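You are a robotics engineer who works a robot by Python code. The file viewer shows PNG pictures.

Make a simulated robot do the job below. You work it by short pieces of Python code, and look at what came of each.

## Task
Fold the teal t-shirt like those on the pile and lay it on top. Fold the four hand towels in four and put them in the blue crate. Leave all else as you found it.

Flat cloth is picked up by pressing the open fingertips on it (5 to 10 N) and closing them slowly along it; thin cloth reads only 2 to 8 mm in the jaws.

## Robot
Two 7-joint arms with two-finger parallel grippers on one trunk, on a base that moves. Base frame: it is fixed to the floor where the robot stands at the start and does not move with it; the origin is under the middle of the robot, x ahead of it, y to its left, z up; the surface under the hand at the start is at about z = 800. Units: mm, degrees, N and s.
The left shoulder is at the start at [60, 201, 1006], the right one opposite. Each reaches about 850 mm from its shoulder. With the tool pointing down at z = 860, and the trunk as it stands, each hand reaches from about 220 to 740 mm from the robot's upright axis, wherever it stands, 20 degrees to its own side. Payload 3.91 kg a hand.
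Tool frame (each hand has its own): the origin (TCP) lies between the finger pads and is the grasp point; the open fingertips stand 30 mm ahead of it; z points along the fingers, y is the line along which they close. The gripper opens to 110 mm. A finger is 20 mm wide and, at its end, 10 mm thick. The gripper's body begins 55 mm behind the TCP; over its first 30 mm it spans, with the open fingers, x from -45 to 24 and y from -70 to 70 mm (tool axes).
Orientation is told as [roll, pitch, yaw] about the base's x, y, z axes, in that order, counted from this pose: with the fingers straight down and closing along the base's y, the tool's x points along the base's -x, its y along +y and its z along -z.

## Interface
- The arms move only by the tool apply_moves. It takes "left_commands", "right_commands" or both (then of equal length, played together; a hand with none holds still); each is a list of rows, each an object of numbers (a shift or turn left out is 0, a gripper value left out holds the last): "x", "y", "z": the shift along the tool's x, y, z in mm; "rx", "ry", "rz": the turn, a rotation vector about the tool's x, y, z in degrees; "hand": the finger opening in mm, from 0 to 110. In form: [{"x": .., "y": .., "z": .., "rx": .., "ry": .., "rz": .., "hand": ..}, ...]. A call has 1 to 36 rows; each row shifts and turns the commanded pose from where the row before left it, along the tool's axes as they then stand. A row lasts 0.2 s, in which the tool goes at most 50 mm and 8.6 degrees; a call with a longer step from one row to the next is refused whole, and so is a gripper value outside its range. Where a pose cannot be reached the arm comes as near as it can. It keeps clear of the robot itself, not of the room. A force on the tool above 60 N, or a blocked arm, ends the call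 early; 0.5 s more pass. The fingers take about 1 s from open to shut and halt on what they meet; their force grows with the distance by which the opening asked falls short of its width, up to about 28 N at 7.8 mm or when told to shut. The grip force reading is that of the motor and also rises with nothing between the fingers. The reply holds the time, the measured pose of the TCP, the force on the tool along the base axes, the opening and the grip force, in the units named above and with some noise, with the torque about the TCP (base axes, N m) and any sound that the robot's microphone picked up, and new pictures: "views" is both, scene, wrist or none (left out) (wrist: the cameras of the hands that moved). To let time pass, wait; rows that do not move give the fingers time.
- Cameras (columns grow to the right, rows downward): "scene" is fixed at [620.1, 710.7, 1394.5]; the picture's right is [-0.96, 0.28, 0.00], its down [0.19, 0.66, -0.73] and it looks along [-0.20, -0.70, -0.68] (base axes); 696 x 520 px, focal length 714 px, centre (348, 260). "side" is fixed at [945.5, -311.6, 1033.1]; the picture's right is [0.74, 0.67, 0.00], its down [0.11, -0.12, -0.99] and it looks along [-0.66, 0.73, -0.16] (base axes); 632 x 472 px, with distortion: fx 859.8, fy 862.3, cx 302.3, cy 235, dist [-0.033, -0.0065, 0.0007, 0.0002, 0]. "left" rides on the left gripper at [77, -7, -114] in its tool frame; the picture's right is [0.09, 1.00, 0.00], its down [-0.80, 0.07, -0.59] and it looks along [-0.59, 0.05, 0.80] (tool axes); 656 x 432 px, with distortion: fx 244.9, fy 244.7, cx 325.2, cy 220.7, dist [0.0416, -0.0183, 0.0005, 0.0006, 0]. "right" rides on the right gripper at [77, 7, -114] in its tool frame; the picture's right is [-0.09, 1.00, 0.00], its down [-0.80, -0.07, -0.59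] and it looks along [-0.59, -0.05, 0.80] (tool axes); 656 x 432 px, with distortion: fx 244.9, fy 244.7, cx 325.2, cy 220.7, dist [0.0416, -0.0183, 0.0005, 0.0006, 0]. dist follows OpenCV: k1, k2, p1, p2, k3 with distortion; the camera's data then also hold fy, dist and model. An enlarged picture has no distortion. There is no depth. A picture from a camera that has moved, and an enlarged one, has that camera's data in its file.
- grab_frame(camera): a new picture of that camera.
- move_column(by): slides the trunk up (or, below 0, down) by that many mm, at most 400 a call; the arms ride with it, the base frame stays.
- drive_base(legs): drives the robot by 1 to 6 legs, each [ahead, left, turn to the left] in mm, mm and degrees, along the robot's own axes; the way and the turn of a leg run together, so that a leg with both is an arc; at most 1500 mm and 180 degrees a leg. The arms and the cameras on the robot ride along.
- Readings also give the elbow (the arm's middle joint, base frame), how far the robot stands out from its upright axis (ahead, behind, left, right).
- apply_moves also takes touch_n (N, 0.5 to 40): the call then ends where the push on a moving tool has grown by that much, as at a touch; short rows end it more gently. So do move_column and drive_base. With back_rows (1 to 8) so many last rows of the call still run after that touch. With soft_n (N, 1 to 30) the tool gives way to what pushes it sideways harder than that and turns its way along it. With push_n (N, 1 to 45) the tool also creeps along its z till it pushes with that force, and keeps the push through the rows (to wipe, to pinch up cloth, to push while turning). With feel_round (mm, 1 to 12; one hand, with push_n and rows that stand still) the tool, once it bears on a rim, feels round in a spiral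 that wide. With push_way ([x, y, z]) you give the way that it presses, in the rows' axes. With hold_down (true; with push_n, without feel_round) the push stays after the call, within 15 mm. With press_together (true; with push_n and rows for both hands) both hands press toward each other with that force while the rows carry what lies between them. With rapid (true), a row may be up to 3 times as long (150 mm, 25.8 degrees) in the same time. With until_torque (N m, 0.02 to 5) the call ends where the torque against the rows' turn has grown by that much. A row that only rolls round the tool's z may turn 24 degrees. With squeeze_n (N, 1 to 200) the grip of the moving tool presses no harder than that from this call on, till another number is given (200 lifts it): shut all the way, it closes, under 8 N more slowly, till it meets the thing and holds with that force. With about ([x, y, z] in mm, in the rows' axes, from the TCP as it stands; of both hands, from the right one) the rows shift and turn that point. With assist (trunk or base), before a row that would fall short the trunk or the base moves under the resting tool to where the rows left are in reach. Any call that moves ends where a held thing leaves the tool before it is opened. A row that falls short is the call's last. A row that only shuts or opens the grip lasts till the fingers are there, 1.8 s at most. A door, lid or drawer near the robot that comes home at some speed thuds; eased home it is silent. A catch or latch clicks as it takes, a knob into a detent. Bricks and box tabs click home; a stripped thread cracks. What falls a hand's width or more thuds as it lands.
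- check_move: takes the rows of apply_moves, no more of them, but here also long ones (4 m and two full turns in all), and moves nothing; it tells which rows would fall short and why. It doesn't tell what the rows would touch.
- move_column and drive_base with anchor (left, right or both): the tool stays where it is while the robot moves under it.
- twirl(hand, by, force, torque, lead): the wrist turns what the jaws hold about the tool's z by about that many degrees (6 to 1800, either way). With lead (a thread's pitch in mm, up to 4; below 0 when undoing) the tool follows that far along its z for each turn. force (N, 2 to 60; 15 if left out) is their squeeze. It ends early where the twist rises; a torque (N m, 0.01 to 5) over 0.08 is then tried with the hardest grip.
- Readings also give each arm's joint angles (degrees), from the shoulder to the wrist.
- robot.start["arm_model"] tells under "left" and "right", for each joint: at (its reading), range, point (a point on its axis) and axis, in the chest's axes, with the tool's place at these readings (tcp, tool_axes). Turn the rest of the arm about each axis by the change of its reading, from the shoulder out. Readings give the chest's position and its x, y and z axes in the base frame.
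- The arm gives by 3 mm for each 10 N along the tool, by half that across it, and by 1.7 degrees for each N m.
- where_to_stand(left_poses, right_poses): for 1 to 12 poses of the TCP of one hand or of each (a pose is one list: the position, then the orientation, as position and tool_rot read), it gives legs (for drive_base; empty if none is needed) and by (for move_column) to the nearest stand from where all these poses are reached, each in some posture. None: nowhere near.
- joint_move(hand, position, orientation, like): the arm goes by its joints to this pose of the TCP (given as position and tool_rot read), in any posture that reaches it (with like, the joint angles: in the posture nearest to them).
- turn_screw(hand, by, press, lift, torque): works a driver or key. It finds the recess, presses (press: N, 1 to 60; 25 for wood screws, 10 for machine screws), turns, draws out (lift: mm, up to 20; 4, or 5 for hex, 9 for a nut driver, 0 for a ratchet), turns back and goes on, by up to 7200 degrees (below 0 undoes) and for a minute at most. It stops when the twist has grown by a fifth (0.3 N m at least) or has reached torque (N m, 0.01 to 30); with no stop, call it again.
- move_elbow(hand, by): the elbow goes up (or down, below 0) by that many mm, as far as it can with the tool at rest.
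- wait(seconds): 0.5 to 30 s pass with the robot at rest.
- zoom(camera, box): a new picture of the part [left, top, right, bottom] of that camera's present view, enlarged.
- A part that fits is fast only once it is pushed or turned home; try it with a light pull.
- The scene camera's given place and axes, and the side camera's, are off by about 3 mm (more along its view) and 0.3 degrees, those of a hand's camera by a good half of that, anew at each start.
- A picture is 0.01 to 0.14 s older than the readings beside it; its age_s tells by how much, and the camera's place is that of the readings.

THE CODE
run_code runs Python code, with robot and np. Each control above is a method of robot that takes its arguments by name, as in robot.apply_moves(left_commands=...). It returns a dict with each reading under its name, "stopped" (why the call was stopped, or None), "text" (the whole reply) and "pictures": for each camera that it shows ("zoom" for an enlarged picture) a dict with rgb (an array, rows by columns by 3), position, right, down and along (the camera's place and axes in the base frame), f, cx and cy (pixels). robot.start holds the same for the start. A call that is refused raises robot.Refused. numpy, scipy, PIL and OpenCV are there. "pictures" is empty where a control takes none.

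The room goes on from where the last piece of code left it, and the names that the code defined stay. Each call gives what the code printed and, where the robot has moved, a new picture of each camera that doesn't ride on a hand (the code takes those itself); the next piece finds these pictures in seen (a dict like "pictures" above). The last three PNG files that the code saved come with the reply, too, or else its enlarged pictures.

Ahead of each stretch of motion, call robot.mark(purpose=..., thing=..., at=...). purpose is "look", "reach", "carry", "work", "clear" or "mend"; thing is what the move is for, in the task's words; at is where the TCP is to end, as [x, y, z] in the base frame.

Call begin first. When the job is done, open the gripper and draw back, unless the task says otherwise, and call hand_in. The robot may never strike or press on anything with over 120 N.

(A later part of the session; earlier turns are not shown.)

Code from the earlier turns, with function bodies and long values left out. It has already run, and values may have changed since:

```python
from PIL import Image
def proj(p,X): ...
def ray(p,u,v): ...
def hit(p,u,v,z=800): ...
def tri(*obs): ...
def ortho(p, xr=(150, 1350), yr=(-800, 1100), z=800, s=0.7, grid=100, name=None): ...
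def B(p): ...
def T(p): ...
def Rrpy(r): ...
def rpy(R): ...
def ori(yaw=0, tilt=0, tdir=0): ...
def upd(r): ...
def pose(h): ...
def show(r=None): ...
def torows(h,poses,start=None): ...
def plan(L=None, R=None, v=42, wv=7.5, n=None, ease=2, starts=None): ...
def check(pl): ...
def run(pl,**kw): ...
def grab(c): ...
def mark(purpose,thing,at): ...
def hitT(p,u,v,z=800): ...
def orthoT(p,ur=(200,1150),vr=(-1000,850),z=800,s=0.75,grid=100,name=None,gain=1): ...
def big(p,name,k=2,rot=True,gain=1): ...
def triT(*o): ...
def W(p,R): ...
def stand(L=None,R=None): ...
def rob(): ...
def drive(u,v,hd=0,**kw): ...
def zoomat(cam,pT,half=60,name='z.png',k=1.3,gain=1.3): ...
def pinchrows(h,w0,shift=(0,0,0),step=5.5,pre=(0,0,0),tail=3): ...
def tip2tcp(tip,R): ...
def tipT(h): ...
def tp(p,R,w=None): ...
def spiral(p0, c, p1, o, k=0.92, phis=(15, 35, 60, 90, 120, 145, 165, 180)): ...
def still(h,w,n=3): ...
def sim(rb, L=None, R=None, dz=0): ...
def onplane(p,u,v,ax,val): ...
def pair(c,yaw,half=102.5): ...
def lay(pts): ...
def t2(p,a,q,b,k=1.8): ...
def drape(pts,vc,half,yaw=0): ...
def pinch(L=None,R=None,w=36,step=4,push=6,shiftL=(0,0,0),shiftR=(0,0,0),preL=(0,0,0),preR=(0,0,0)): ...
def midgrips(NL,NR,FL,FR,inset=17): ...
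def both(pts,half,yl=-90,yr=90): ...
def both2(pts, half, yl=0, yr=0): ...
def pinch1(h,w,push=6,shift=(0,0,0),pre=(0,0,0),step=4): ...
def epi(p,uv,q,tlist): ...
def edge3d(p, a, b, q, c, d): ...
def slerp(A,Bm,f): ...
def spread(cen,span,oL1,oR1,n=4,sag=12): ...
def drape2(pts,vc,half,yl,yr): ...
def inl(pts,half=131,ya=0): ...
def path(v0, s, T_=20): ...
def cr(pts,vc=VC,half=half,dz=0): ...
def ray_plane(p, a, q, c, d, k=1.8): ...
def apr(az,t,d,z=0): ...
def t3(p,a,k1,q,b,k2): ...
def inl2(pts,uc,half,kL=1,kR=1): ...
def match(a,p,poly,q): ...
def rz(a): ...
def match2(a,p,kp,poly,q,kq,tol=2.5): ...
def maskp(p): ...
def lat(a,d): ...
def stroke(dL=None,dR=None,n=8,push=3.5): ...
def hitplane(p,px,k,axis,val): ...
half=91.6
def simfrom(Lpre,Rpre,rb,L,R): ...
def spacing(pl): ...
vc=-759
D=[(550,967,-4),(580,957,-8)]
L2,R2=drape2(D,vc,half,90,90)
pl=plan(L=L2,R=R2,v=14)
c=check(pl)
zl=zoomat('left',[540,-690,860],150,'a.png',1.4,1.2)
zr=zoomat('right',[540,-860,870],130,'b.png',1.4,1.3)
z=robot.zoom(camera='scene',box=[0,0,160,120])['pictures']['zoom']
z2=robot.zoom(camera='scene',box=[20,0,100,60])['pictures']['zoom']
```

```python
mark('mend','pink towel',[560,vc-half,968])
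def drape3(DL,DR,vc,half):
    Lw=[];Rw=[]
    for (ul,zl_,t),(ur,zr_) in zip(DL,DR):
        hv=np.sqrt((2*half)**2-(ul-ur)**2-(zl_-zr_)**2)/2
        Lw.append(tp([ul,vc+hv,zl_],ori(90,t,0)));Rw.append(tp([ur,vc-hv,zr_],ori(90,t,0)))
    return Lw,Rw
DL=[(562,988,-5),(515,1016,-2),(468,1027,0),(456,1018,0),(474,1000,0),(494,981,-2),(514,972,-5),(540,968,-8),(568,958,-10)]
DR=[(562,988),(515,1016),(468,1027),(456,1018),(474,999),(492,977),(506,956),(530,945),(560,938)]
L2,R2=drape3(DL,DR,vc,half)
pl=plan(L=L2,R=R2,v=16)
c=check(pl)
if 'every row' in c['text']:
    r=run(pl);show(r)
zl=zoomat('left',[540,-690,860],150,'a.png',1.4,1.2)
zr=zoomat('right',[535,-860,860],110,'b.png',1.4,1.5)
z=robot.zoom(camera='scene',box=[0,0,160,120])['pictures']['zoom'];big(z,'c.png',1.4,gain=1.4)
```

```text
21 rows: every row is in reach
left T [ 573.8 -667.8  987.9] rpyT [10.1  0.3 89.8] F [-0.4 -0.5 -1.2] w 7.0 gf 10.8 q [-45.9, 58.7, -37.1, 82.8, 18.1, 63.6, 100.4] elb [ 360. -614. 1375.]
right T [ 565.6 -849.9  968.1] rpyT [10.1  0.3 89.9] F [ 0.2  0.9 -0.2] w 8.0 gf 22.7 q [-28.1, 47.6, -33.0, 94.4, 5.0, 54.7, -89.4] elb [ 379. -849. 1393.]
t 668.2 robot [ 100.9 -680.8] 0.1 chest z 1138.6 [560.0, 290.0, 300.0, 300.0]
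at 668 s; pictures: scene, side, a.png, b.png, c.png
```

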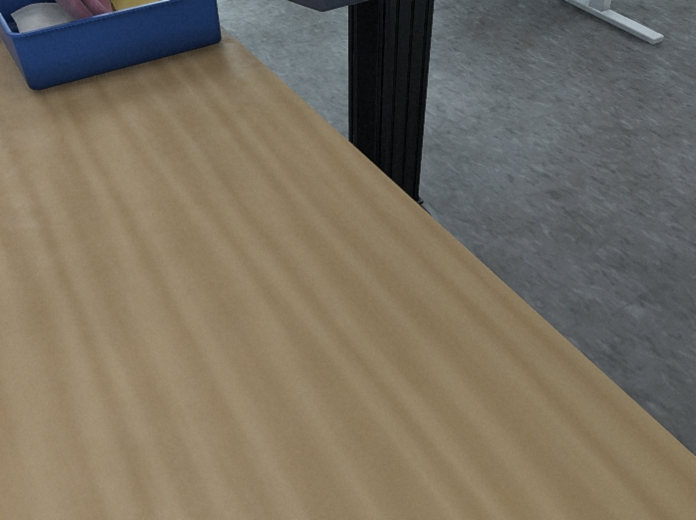

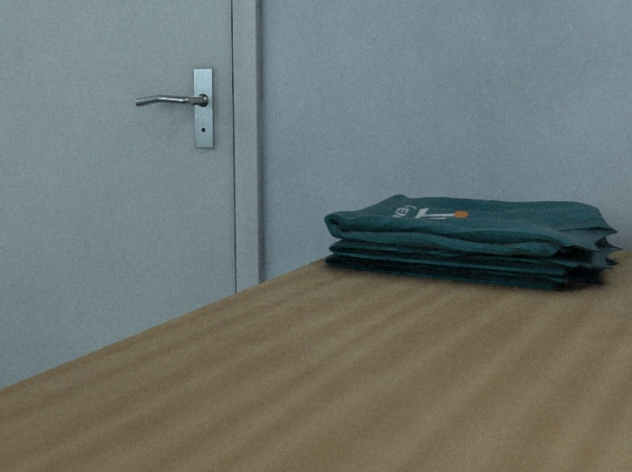

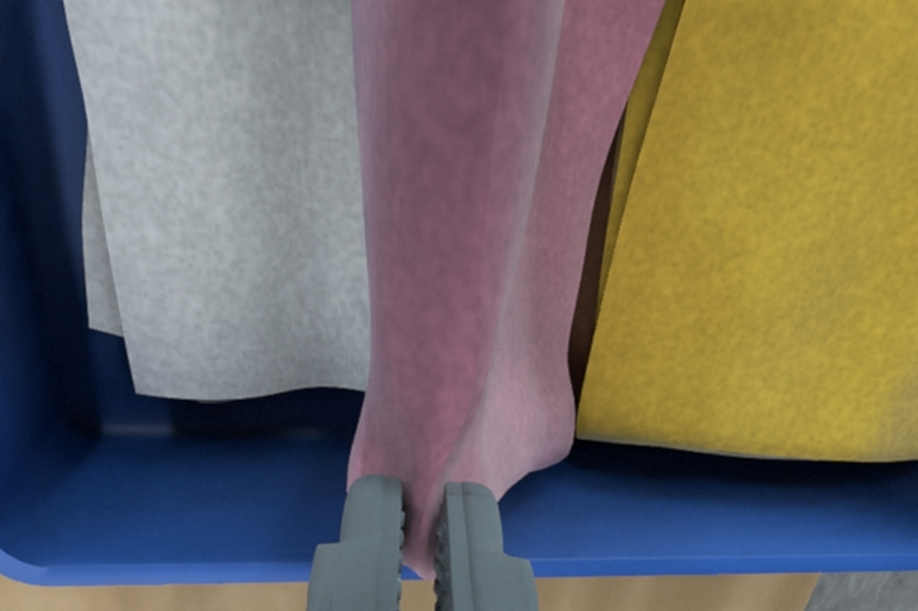

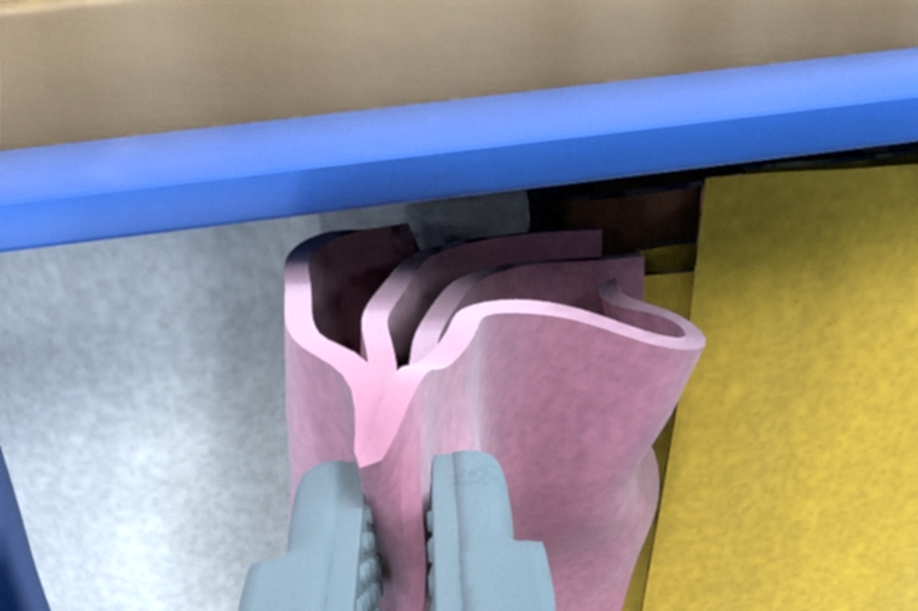

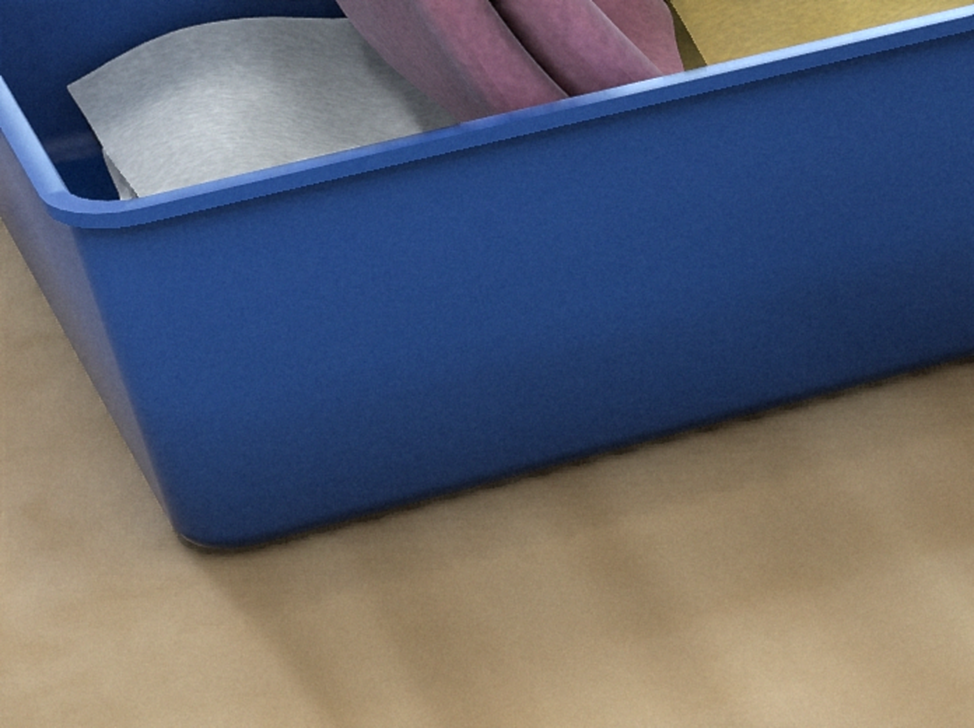

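```python
for nm,px in [('bottom corner',(410,228)),('inner1',(600,232)),('inner2',(642,258)),('top tip',(608,285))]:
    print(nm,[hitT(zr,px[0]/1.4,px[1]/1.4,zz).round(0) for zz in (835,850,865)])
mark('carry','pink towel',[644,vc+half,898])
DL=[(594,936,-14),(619,902,-13),(639,868,-8)]
DR=[(588,915),(616,890),(639,866)]
L2,R2=drape3(DL,DR,vc-2,half)
pl=plan(L=L2,R=R2,v=14)
c=check(pl)
if 'every row' in c['text']:
    r=run(pl);show(r)
zl=zoomat('left',[590,-690,860],170,'a.png',1.4,1.2)
zr=zoomat('right',[575,-860,860],140,'b.png',1.4,1.5)
z=robot.zoom(camera='scene',box=[0,0,160,120])['pictures']['zoom'];big(z,'c.png',1.4,gain=1.4)
```

```text
bottom corner [array([ 542., -871.,  835.]), array([ 544., -875.,  850.]), array([ 546., -878.,  865.])]
inner1 [array([ 497., -865.,  835.]), array([ 502., -869.,  850.]), array([ 507., -872.,  865.])]
inner2 [array([ 486., -858.,  835.]), array([ 492., -862.,  850.]), array([ 497., -866.,  865.])]
top tip [array([ 494., -852.,  835.]), array([ 500., -857.,  850.]), array([ 505., -861.,  865.])]
11 rows: every row is in reach
left T [ 643.  -668.6  897.4] rpyT [ 7.9 -0.2 90.1] F [-0.  -0.8 -0.6] w 7.0 gf 10.4 q [-35.7, 74.1, -34.6, 66.4, 19.9, 60.5, 99.4] elb [ 423. -626. 1291.]
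right T [ 643.  -853.2  894.8] rpyT [ 8.4 -0.1 90.3] F [-0.4  1.2 -0.1] w 8.0 gf 22.5 q [-18.0, 62.8, -28.5, 75.8, 6.9, 54.4, -91.4] elb [ 445. -848. 1316.]
t 670.9 robot [ 100.9 -680.8] 0.1 chest z 1138.6 [620.0, 290.0, 300.0, 290.0]
at 671 s; pictures: scene, side, a.png, b.png, c.png
```

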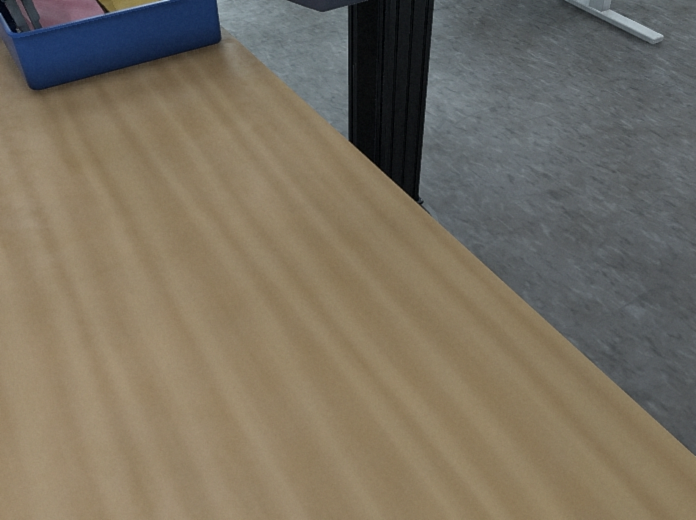

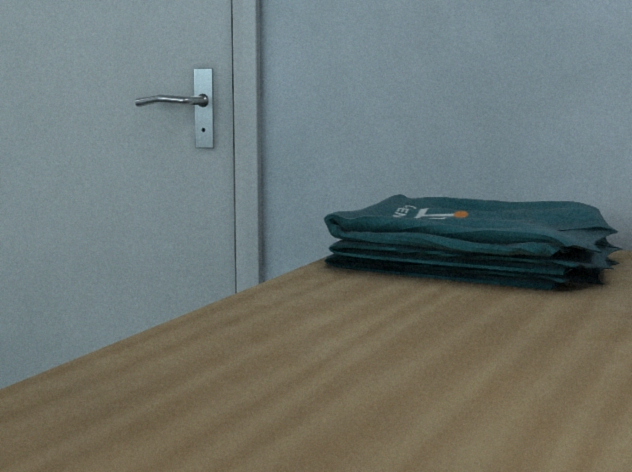

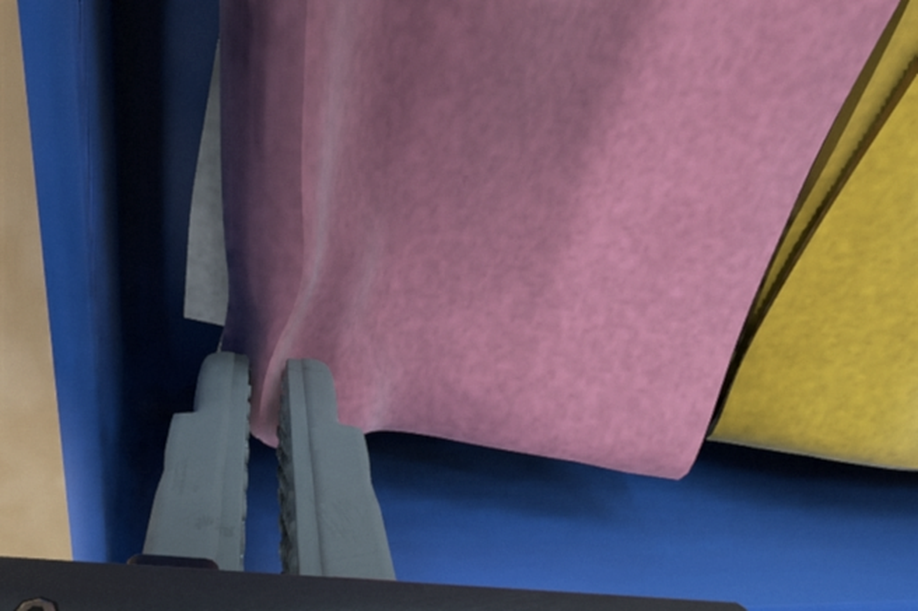

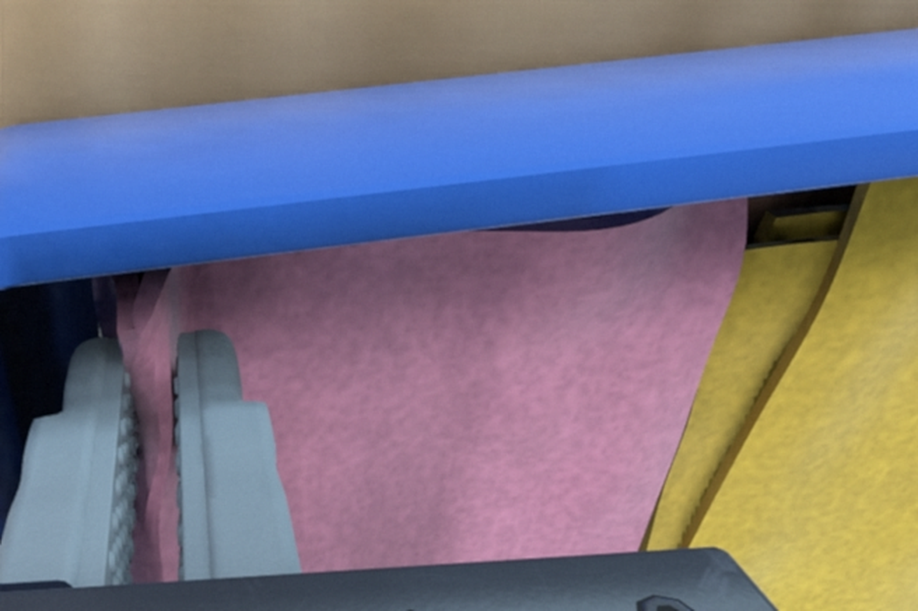

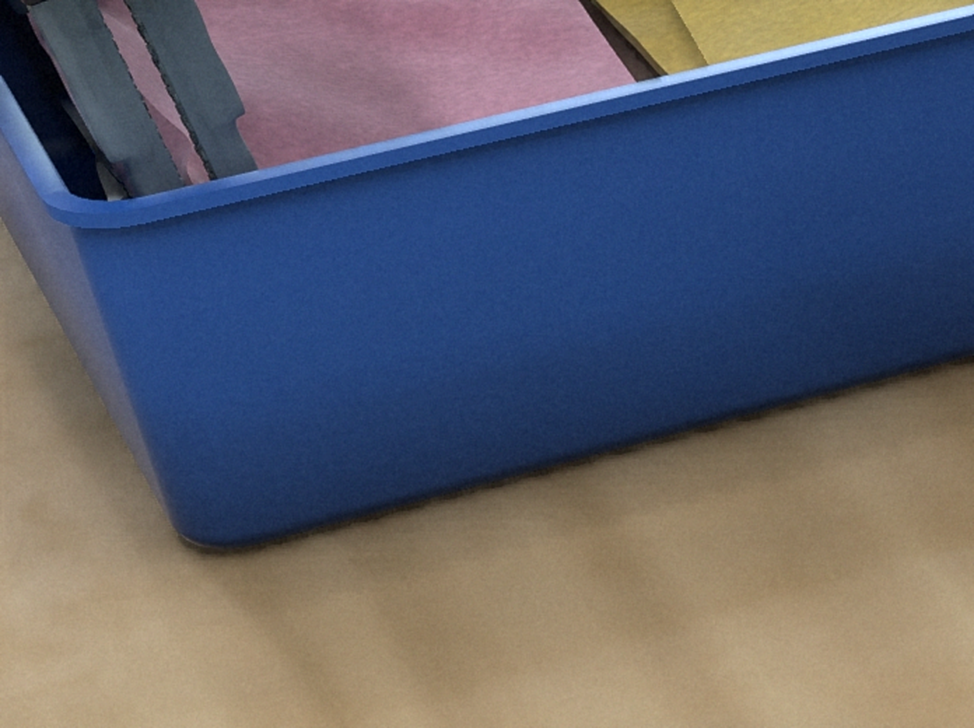

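```python
mark('clear','pink towel',[540,-590,1050])
pl=plan(L=[tp([636,-668.6,866],ori(90,-8,0))],R=[tp([636,-853,864],ori(90,-8,0))],n=3,ease=0)
for h in pl:
    for row,w in zip(pl[h],[16,21,26]): row['hand']=float(w)
    pl[h]+= [dict(x=0.,y=0.,z=0.,rx=0.,ry=0.,rz=0.)]*3
sL=(B(tip2tcp([636,-668.6,866],ori(90,-8,0))),ori(90,-8,0)); sR=(B(tip2tcp([636,-853,864],ori(90,-8,0))),ori(90,-8,0))
p2=plan(L=[tp([639,-668.6,895],ori(90,-6,0)),tp([636,-664,935],ori(90,-3,0)),tp([600,-625,990],ori(90),60),tp([540,-590,1020],ori(90),80)],
        R=[tp([639,-853,893],ori(90,-6,0)),tp([636,-850,935],ori(90,-3,0)),tp([600,-815,990],ori(90),60),tp([540,-790,1020],ori(90),80)],v=28,starts={'left':sL,'right':sR})
for h in pl: pl[h]+=p2[h]
c=check(pl)
if 'every row' in c['text']:
    r=run(pl);show(r)
l=grab('left');r_=grab('right')
im=np.concatenate([l['rgb'],r_['rgb']],1);Image.fromarray(im).resize((1800,593),Image.LANCZOS).save('a.png')
zr=zoomat('right',[570,-850,860],110,'b.png',1.4,1.4)
z=robot.zoom(camera='scene',box=[0,0,160,120])['pictures']['zoom'];big(z,'c.png',1.4,gain=1.4)
```

```text
17 rows: every row is in reach
left T [ 540.2 -590.  1050.5] rpyT [ 0.  -0.1 90. ] F [ 0.1 -0.2 -0.9] w 80.1 gf 0.1 q [-54.7, 40.9, -47.5, 101.4, 11.5, 53.9, 96.7] elb [ 287. -561. 1440.]
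right T [ 539.5 -789.3 1050. ] rpyT [-0.2  0.  89.7] F [ 0.3 -0.1 -0.4] w 79.4 gf 0.0 q [-46.2, 35.4, -37.2, 102.7, 1.2, 52.4, -76.9] elb [ 295. -844. 1445.]
t 674.8 robot [ 100.9 -680.8] 0.1 chest z 1137.9 [500.0, 290.0, 300.0, 300.0]
at 675 s; pictures: scene, side, a.png, b.png, c.png
```

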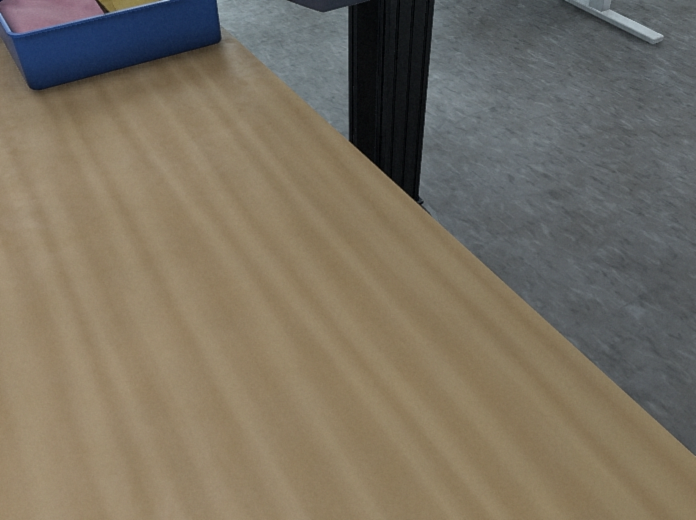

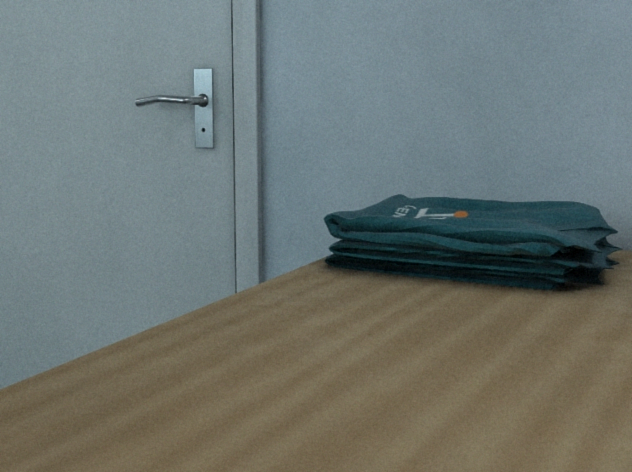

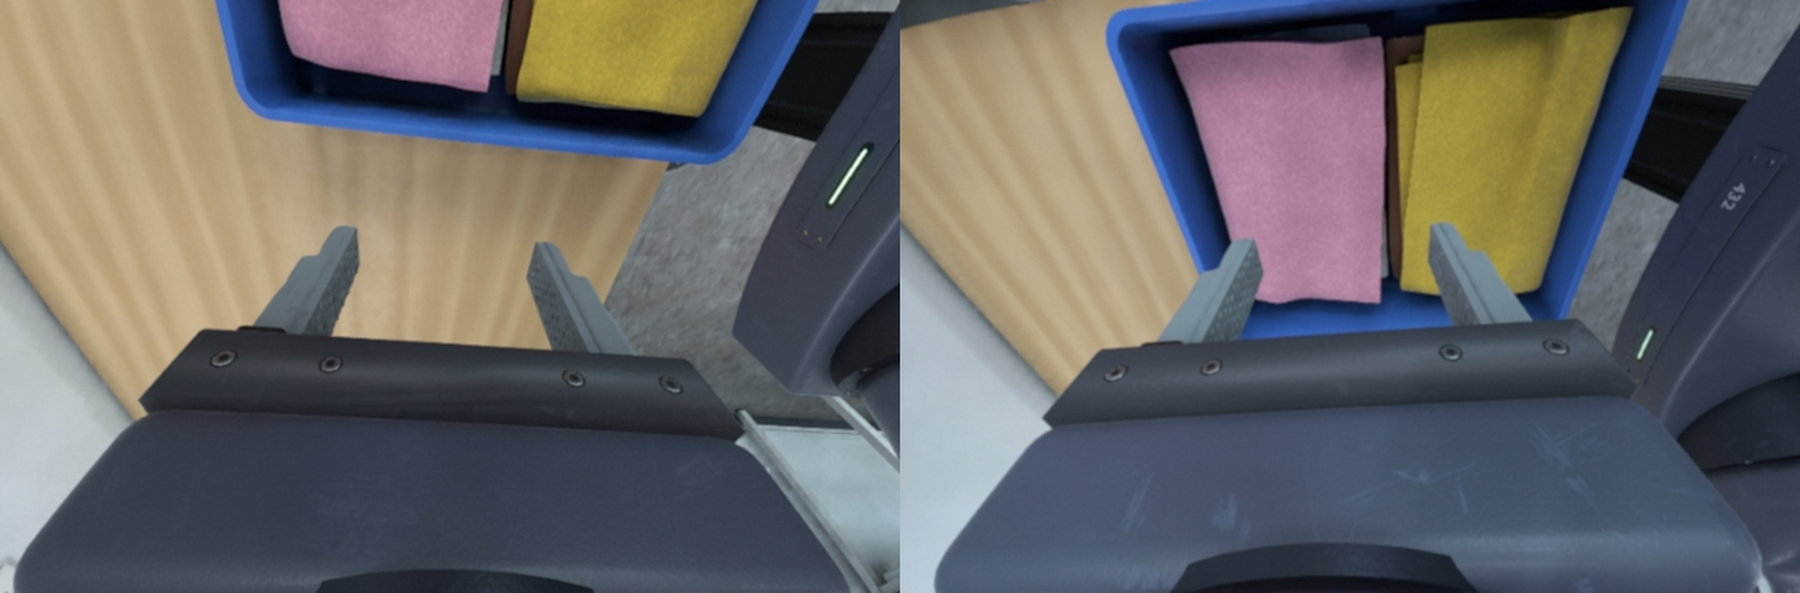

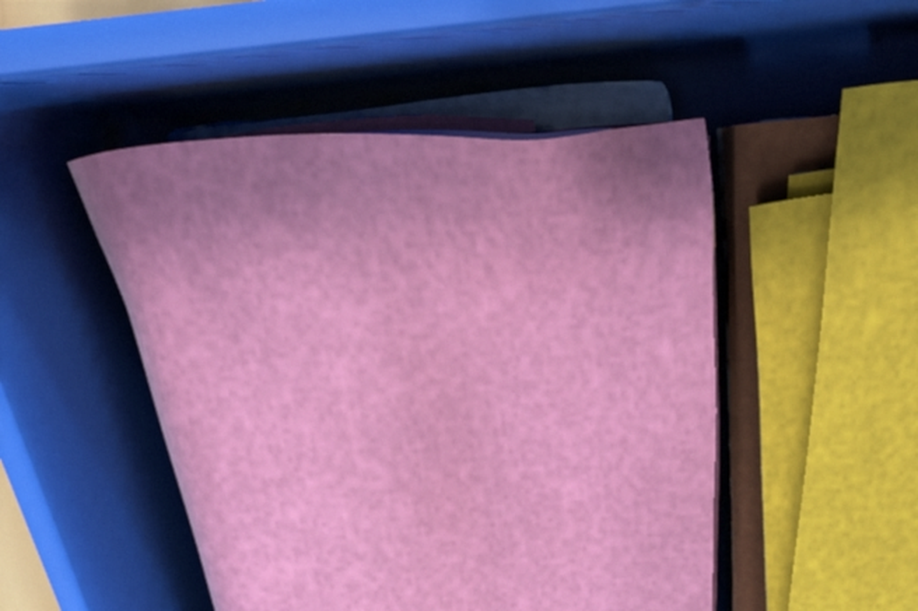

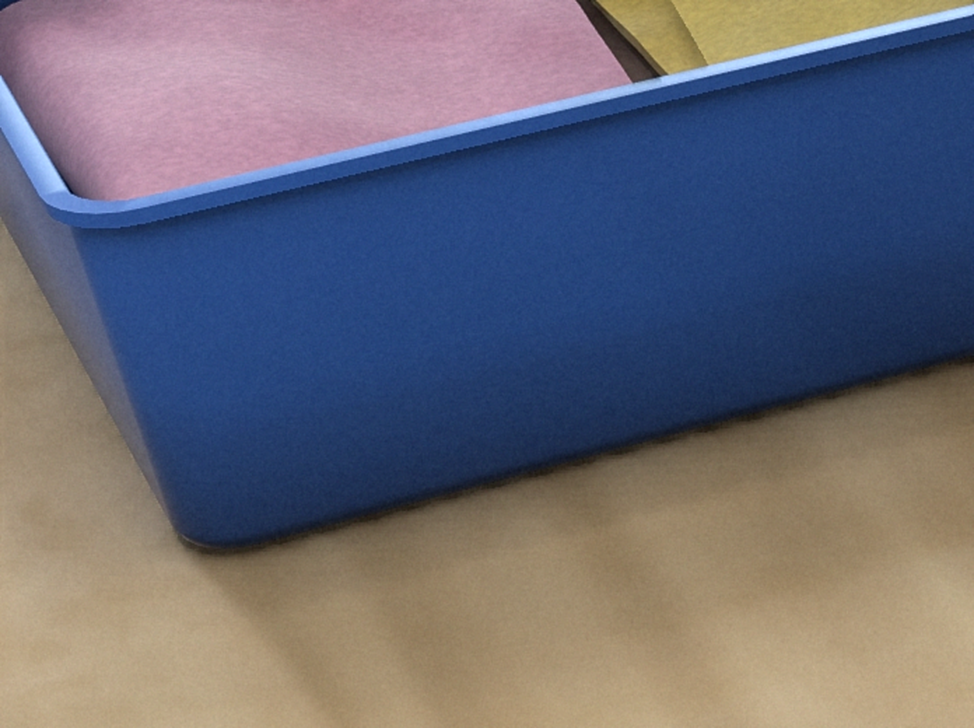

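```python
zz=robot.zoom(camera='right',box=[140,0,560,250])['pictures']['zoom']
orthoT(zz,(310,710),(-930,-590),z=865,s=2.2,grid=20,name='a.png',gain=1.15)
zc=zoomat('right',[545,-868,850],55,'b.png',1.4,3.0)
for nm,px,zs_ in [('top corner',(704,120),(858,868)),('fold right',(68,161),(858,870)),('bottom corner',(535,121),(836,845)),('white corner',(662,83),(830,840))]:
    print(nm,[hitT(zr,px[0]/1.4,px[1]/1.4,q).round(0) for q in zs_])
print('left corner',t3(l,(487,92),1800/1312,r_,(1380-900,303),1800/1312))
zl=zoomat('left',[540,-660,860],110,'c.png',1.4,1.6)
```

```text
top corner [array([ 509., -872.,  858.]), array([ 510., -871.,  868.])]
fold right [array([ 660., -878.,  858.]), array([ 655., -877.,  870.])]
bottom corner [array([ 549., -876.,  836.]), array([ 549., -875.,  845.])]
white corner [array([ 517., -880.,  830.]), array([ 517., -880.,  840.])]
left corner (array([ 515.7, -645.4,  868.9]), array([1.1, 1.1]))
at 675 s; pictures: a.png, b.png, c.png
```

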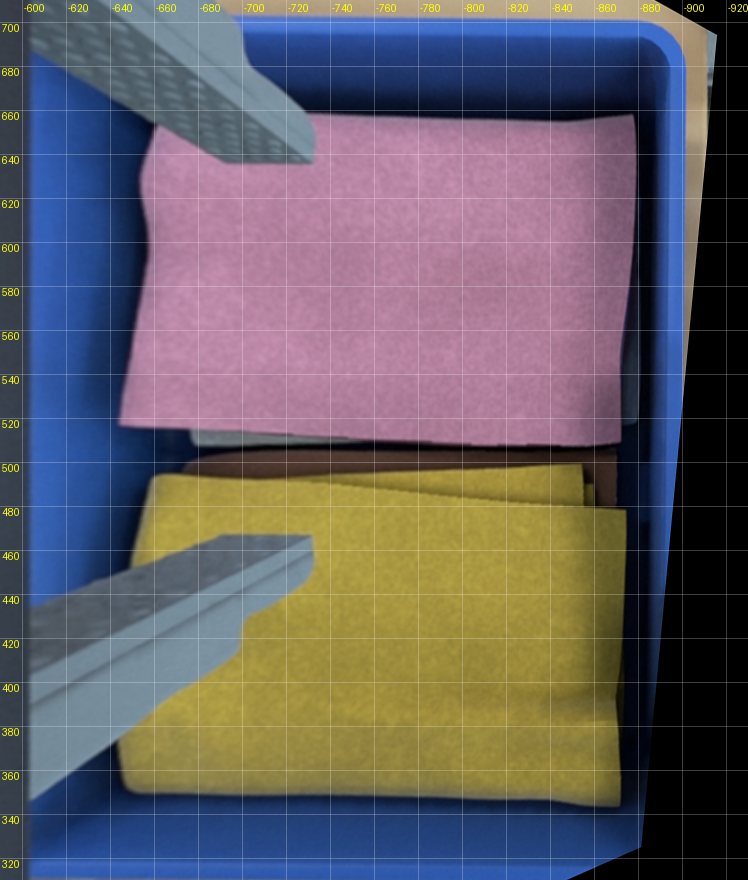

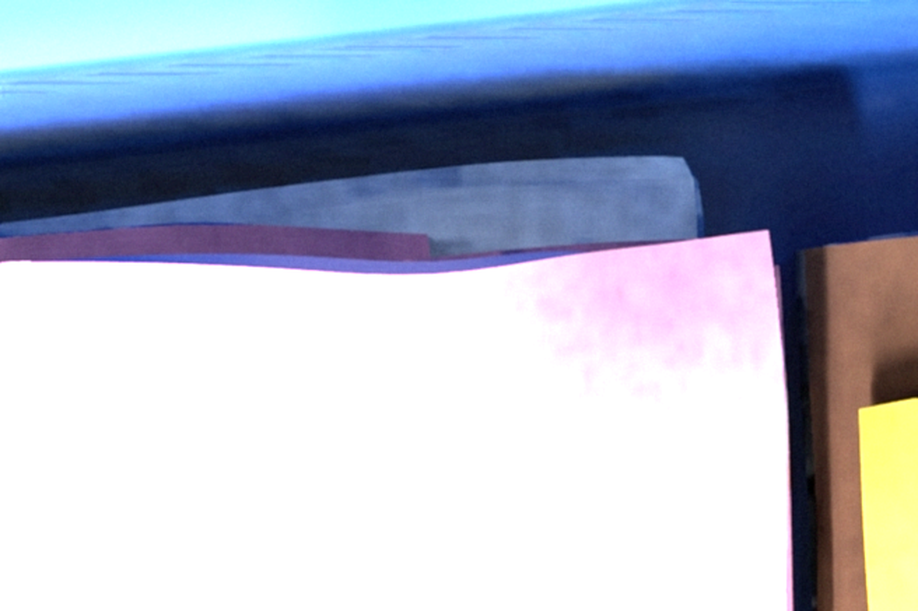

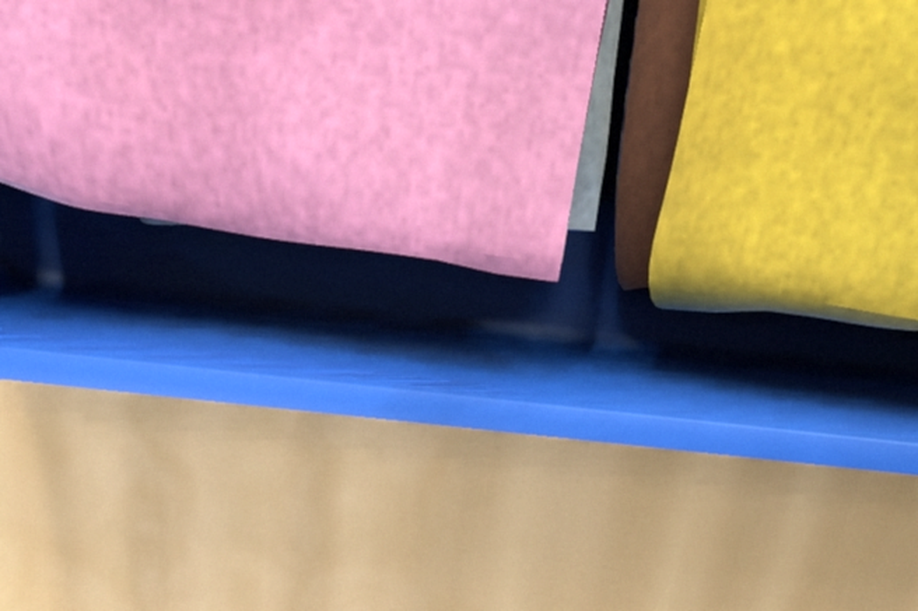

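```python
zs=robot.zoom(camera='side',box=[300,130,632,378])['pictures']['zoom'];big(zs,'a.png',1.6,gain=1.5)
s=grab('scene');big(s,'b.png',1.3,gain=1.2)
show()
```

```text
left T [ 540.2 -590.  1050.5] rpyT [ 0.  -0.1 90. ] F [ 0.1 -0.2 -0.9] w 80.1 gf 0.1 q [-54.7, 40.9, -47.5, 101.4, 11.5, 53.9, 96.7] elb [ 287. -561. 1440.]
right T [ 539.5 -789.3 1050. ] rpyT [-0.2  0.  89.7] F [ 0.3 -0.1 -0.4] w 79.4 gf 0.0 q [-46.2, 35.4, -37.2, 102.7, 1.2, 52.4, -76.9] elb [ 295. -844. 1445.]
t 674.8 robot [ 100.9 -680.8] 0.1 chest z 1137.9 [500.0, 290.0, 300.0, 300.0]
at 675 s; pictures: a.png, b.png
```

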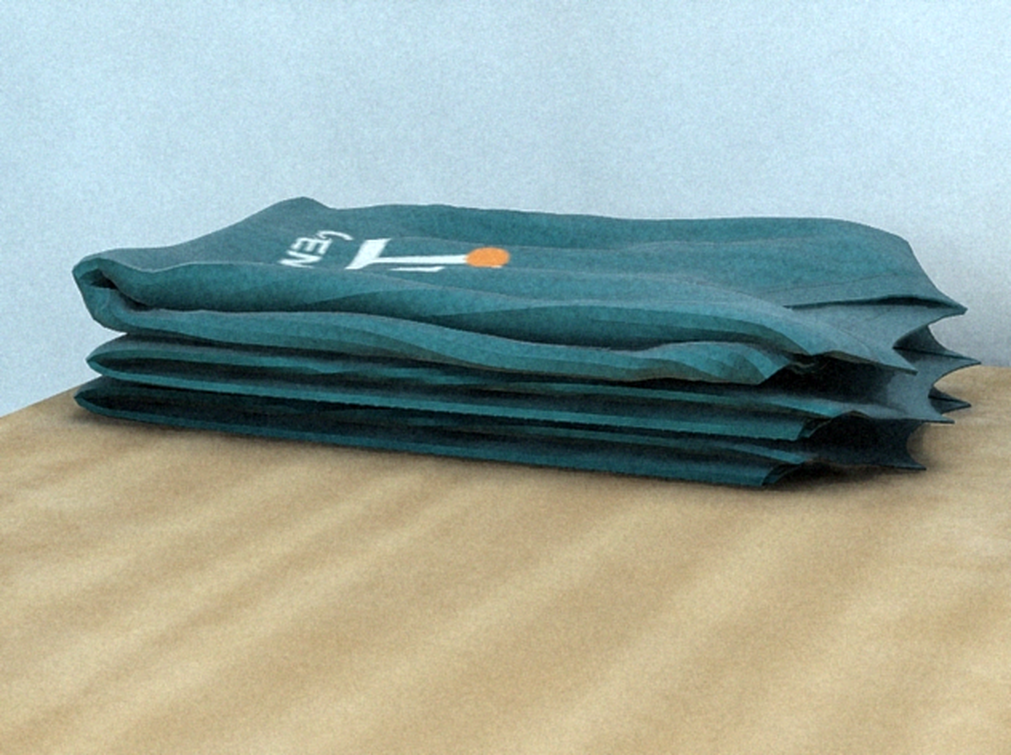

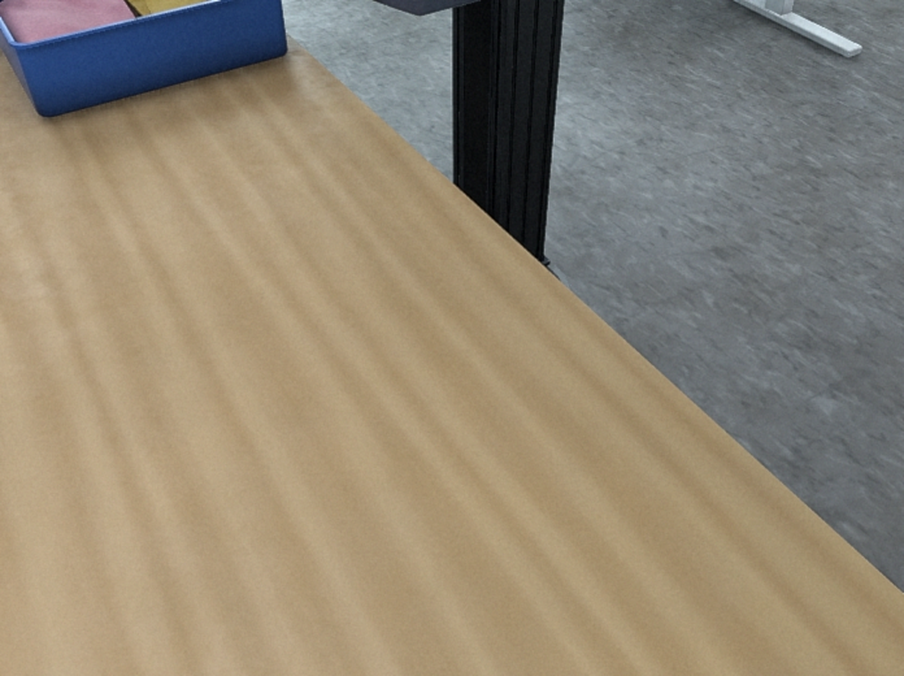

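Request:
hand_in()

```text
Handed in.
```

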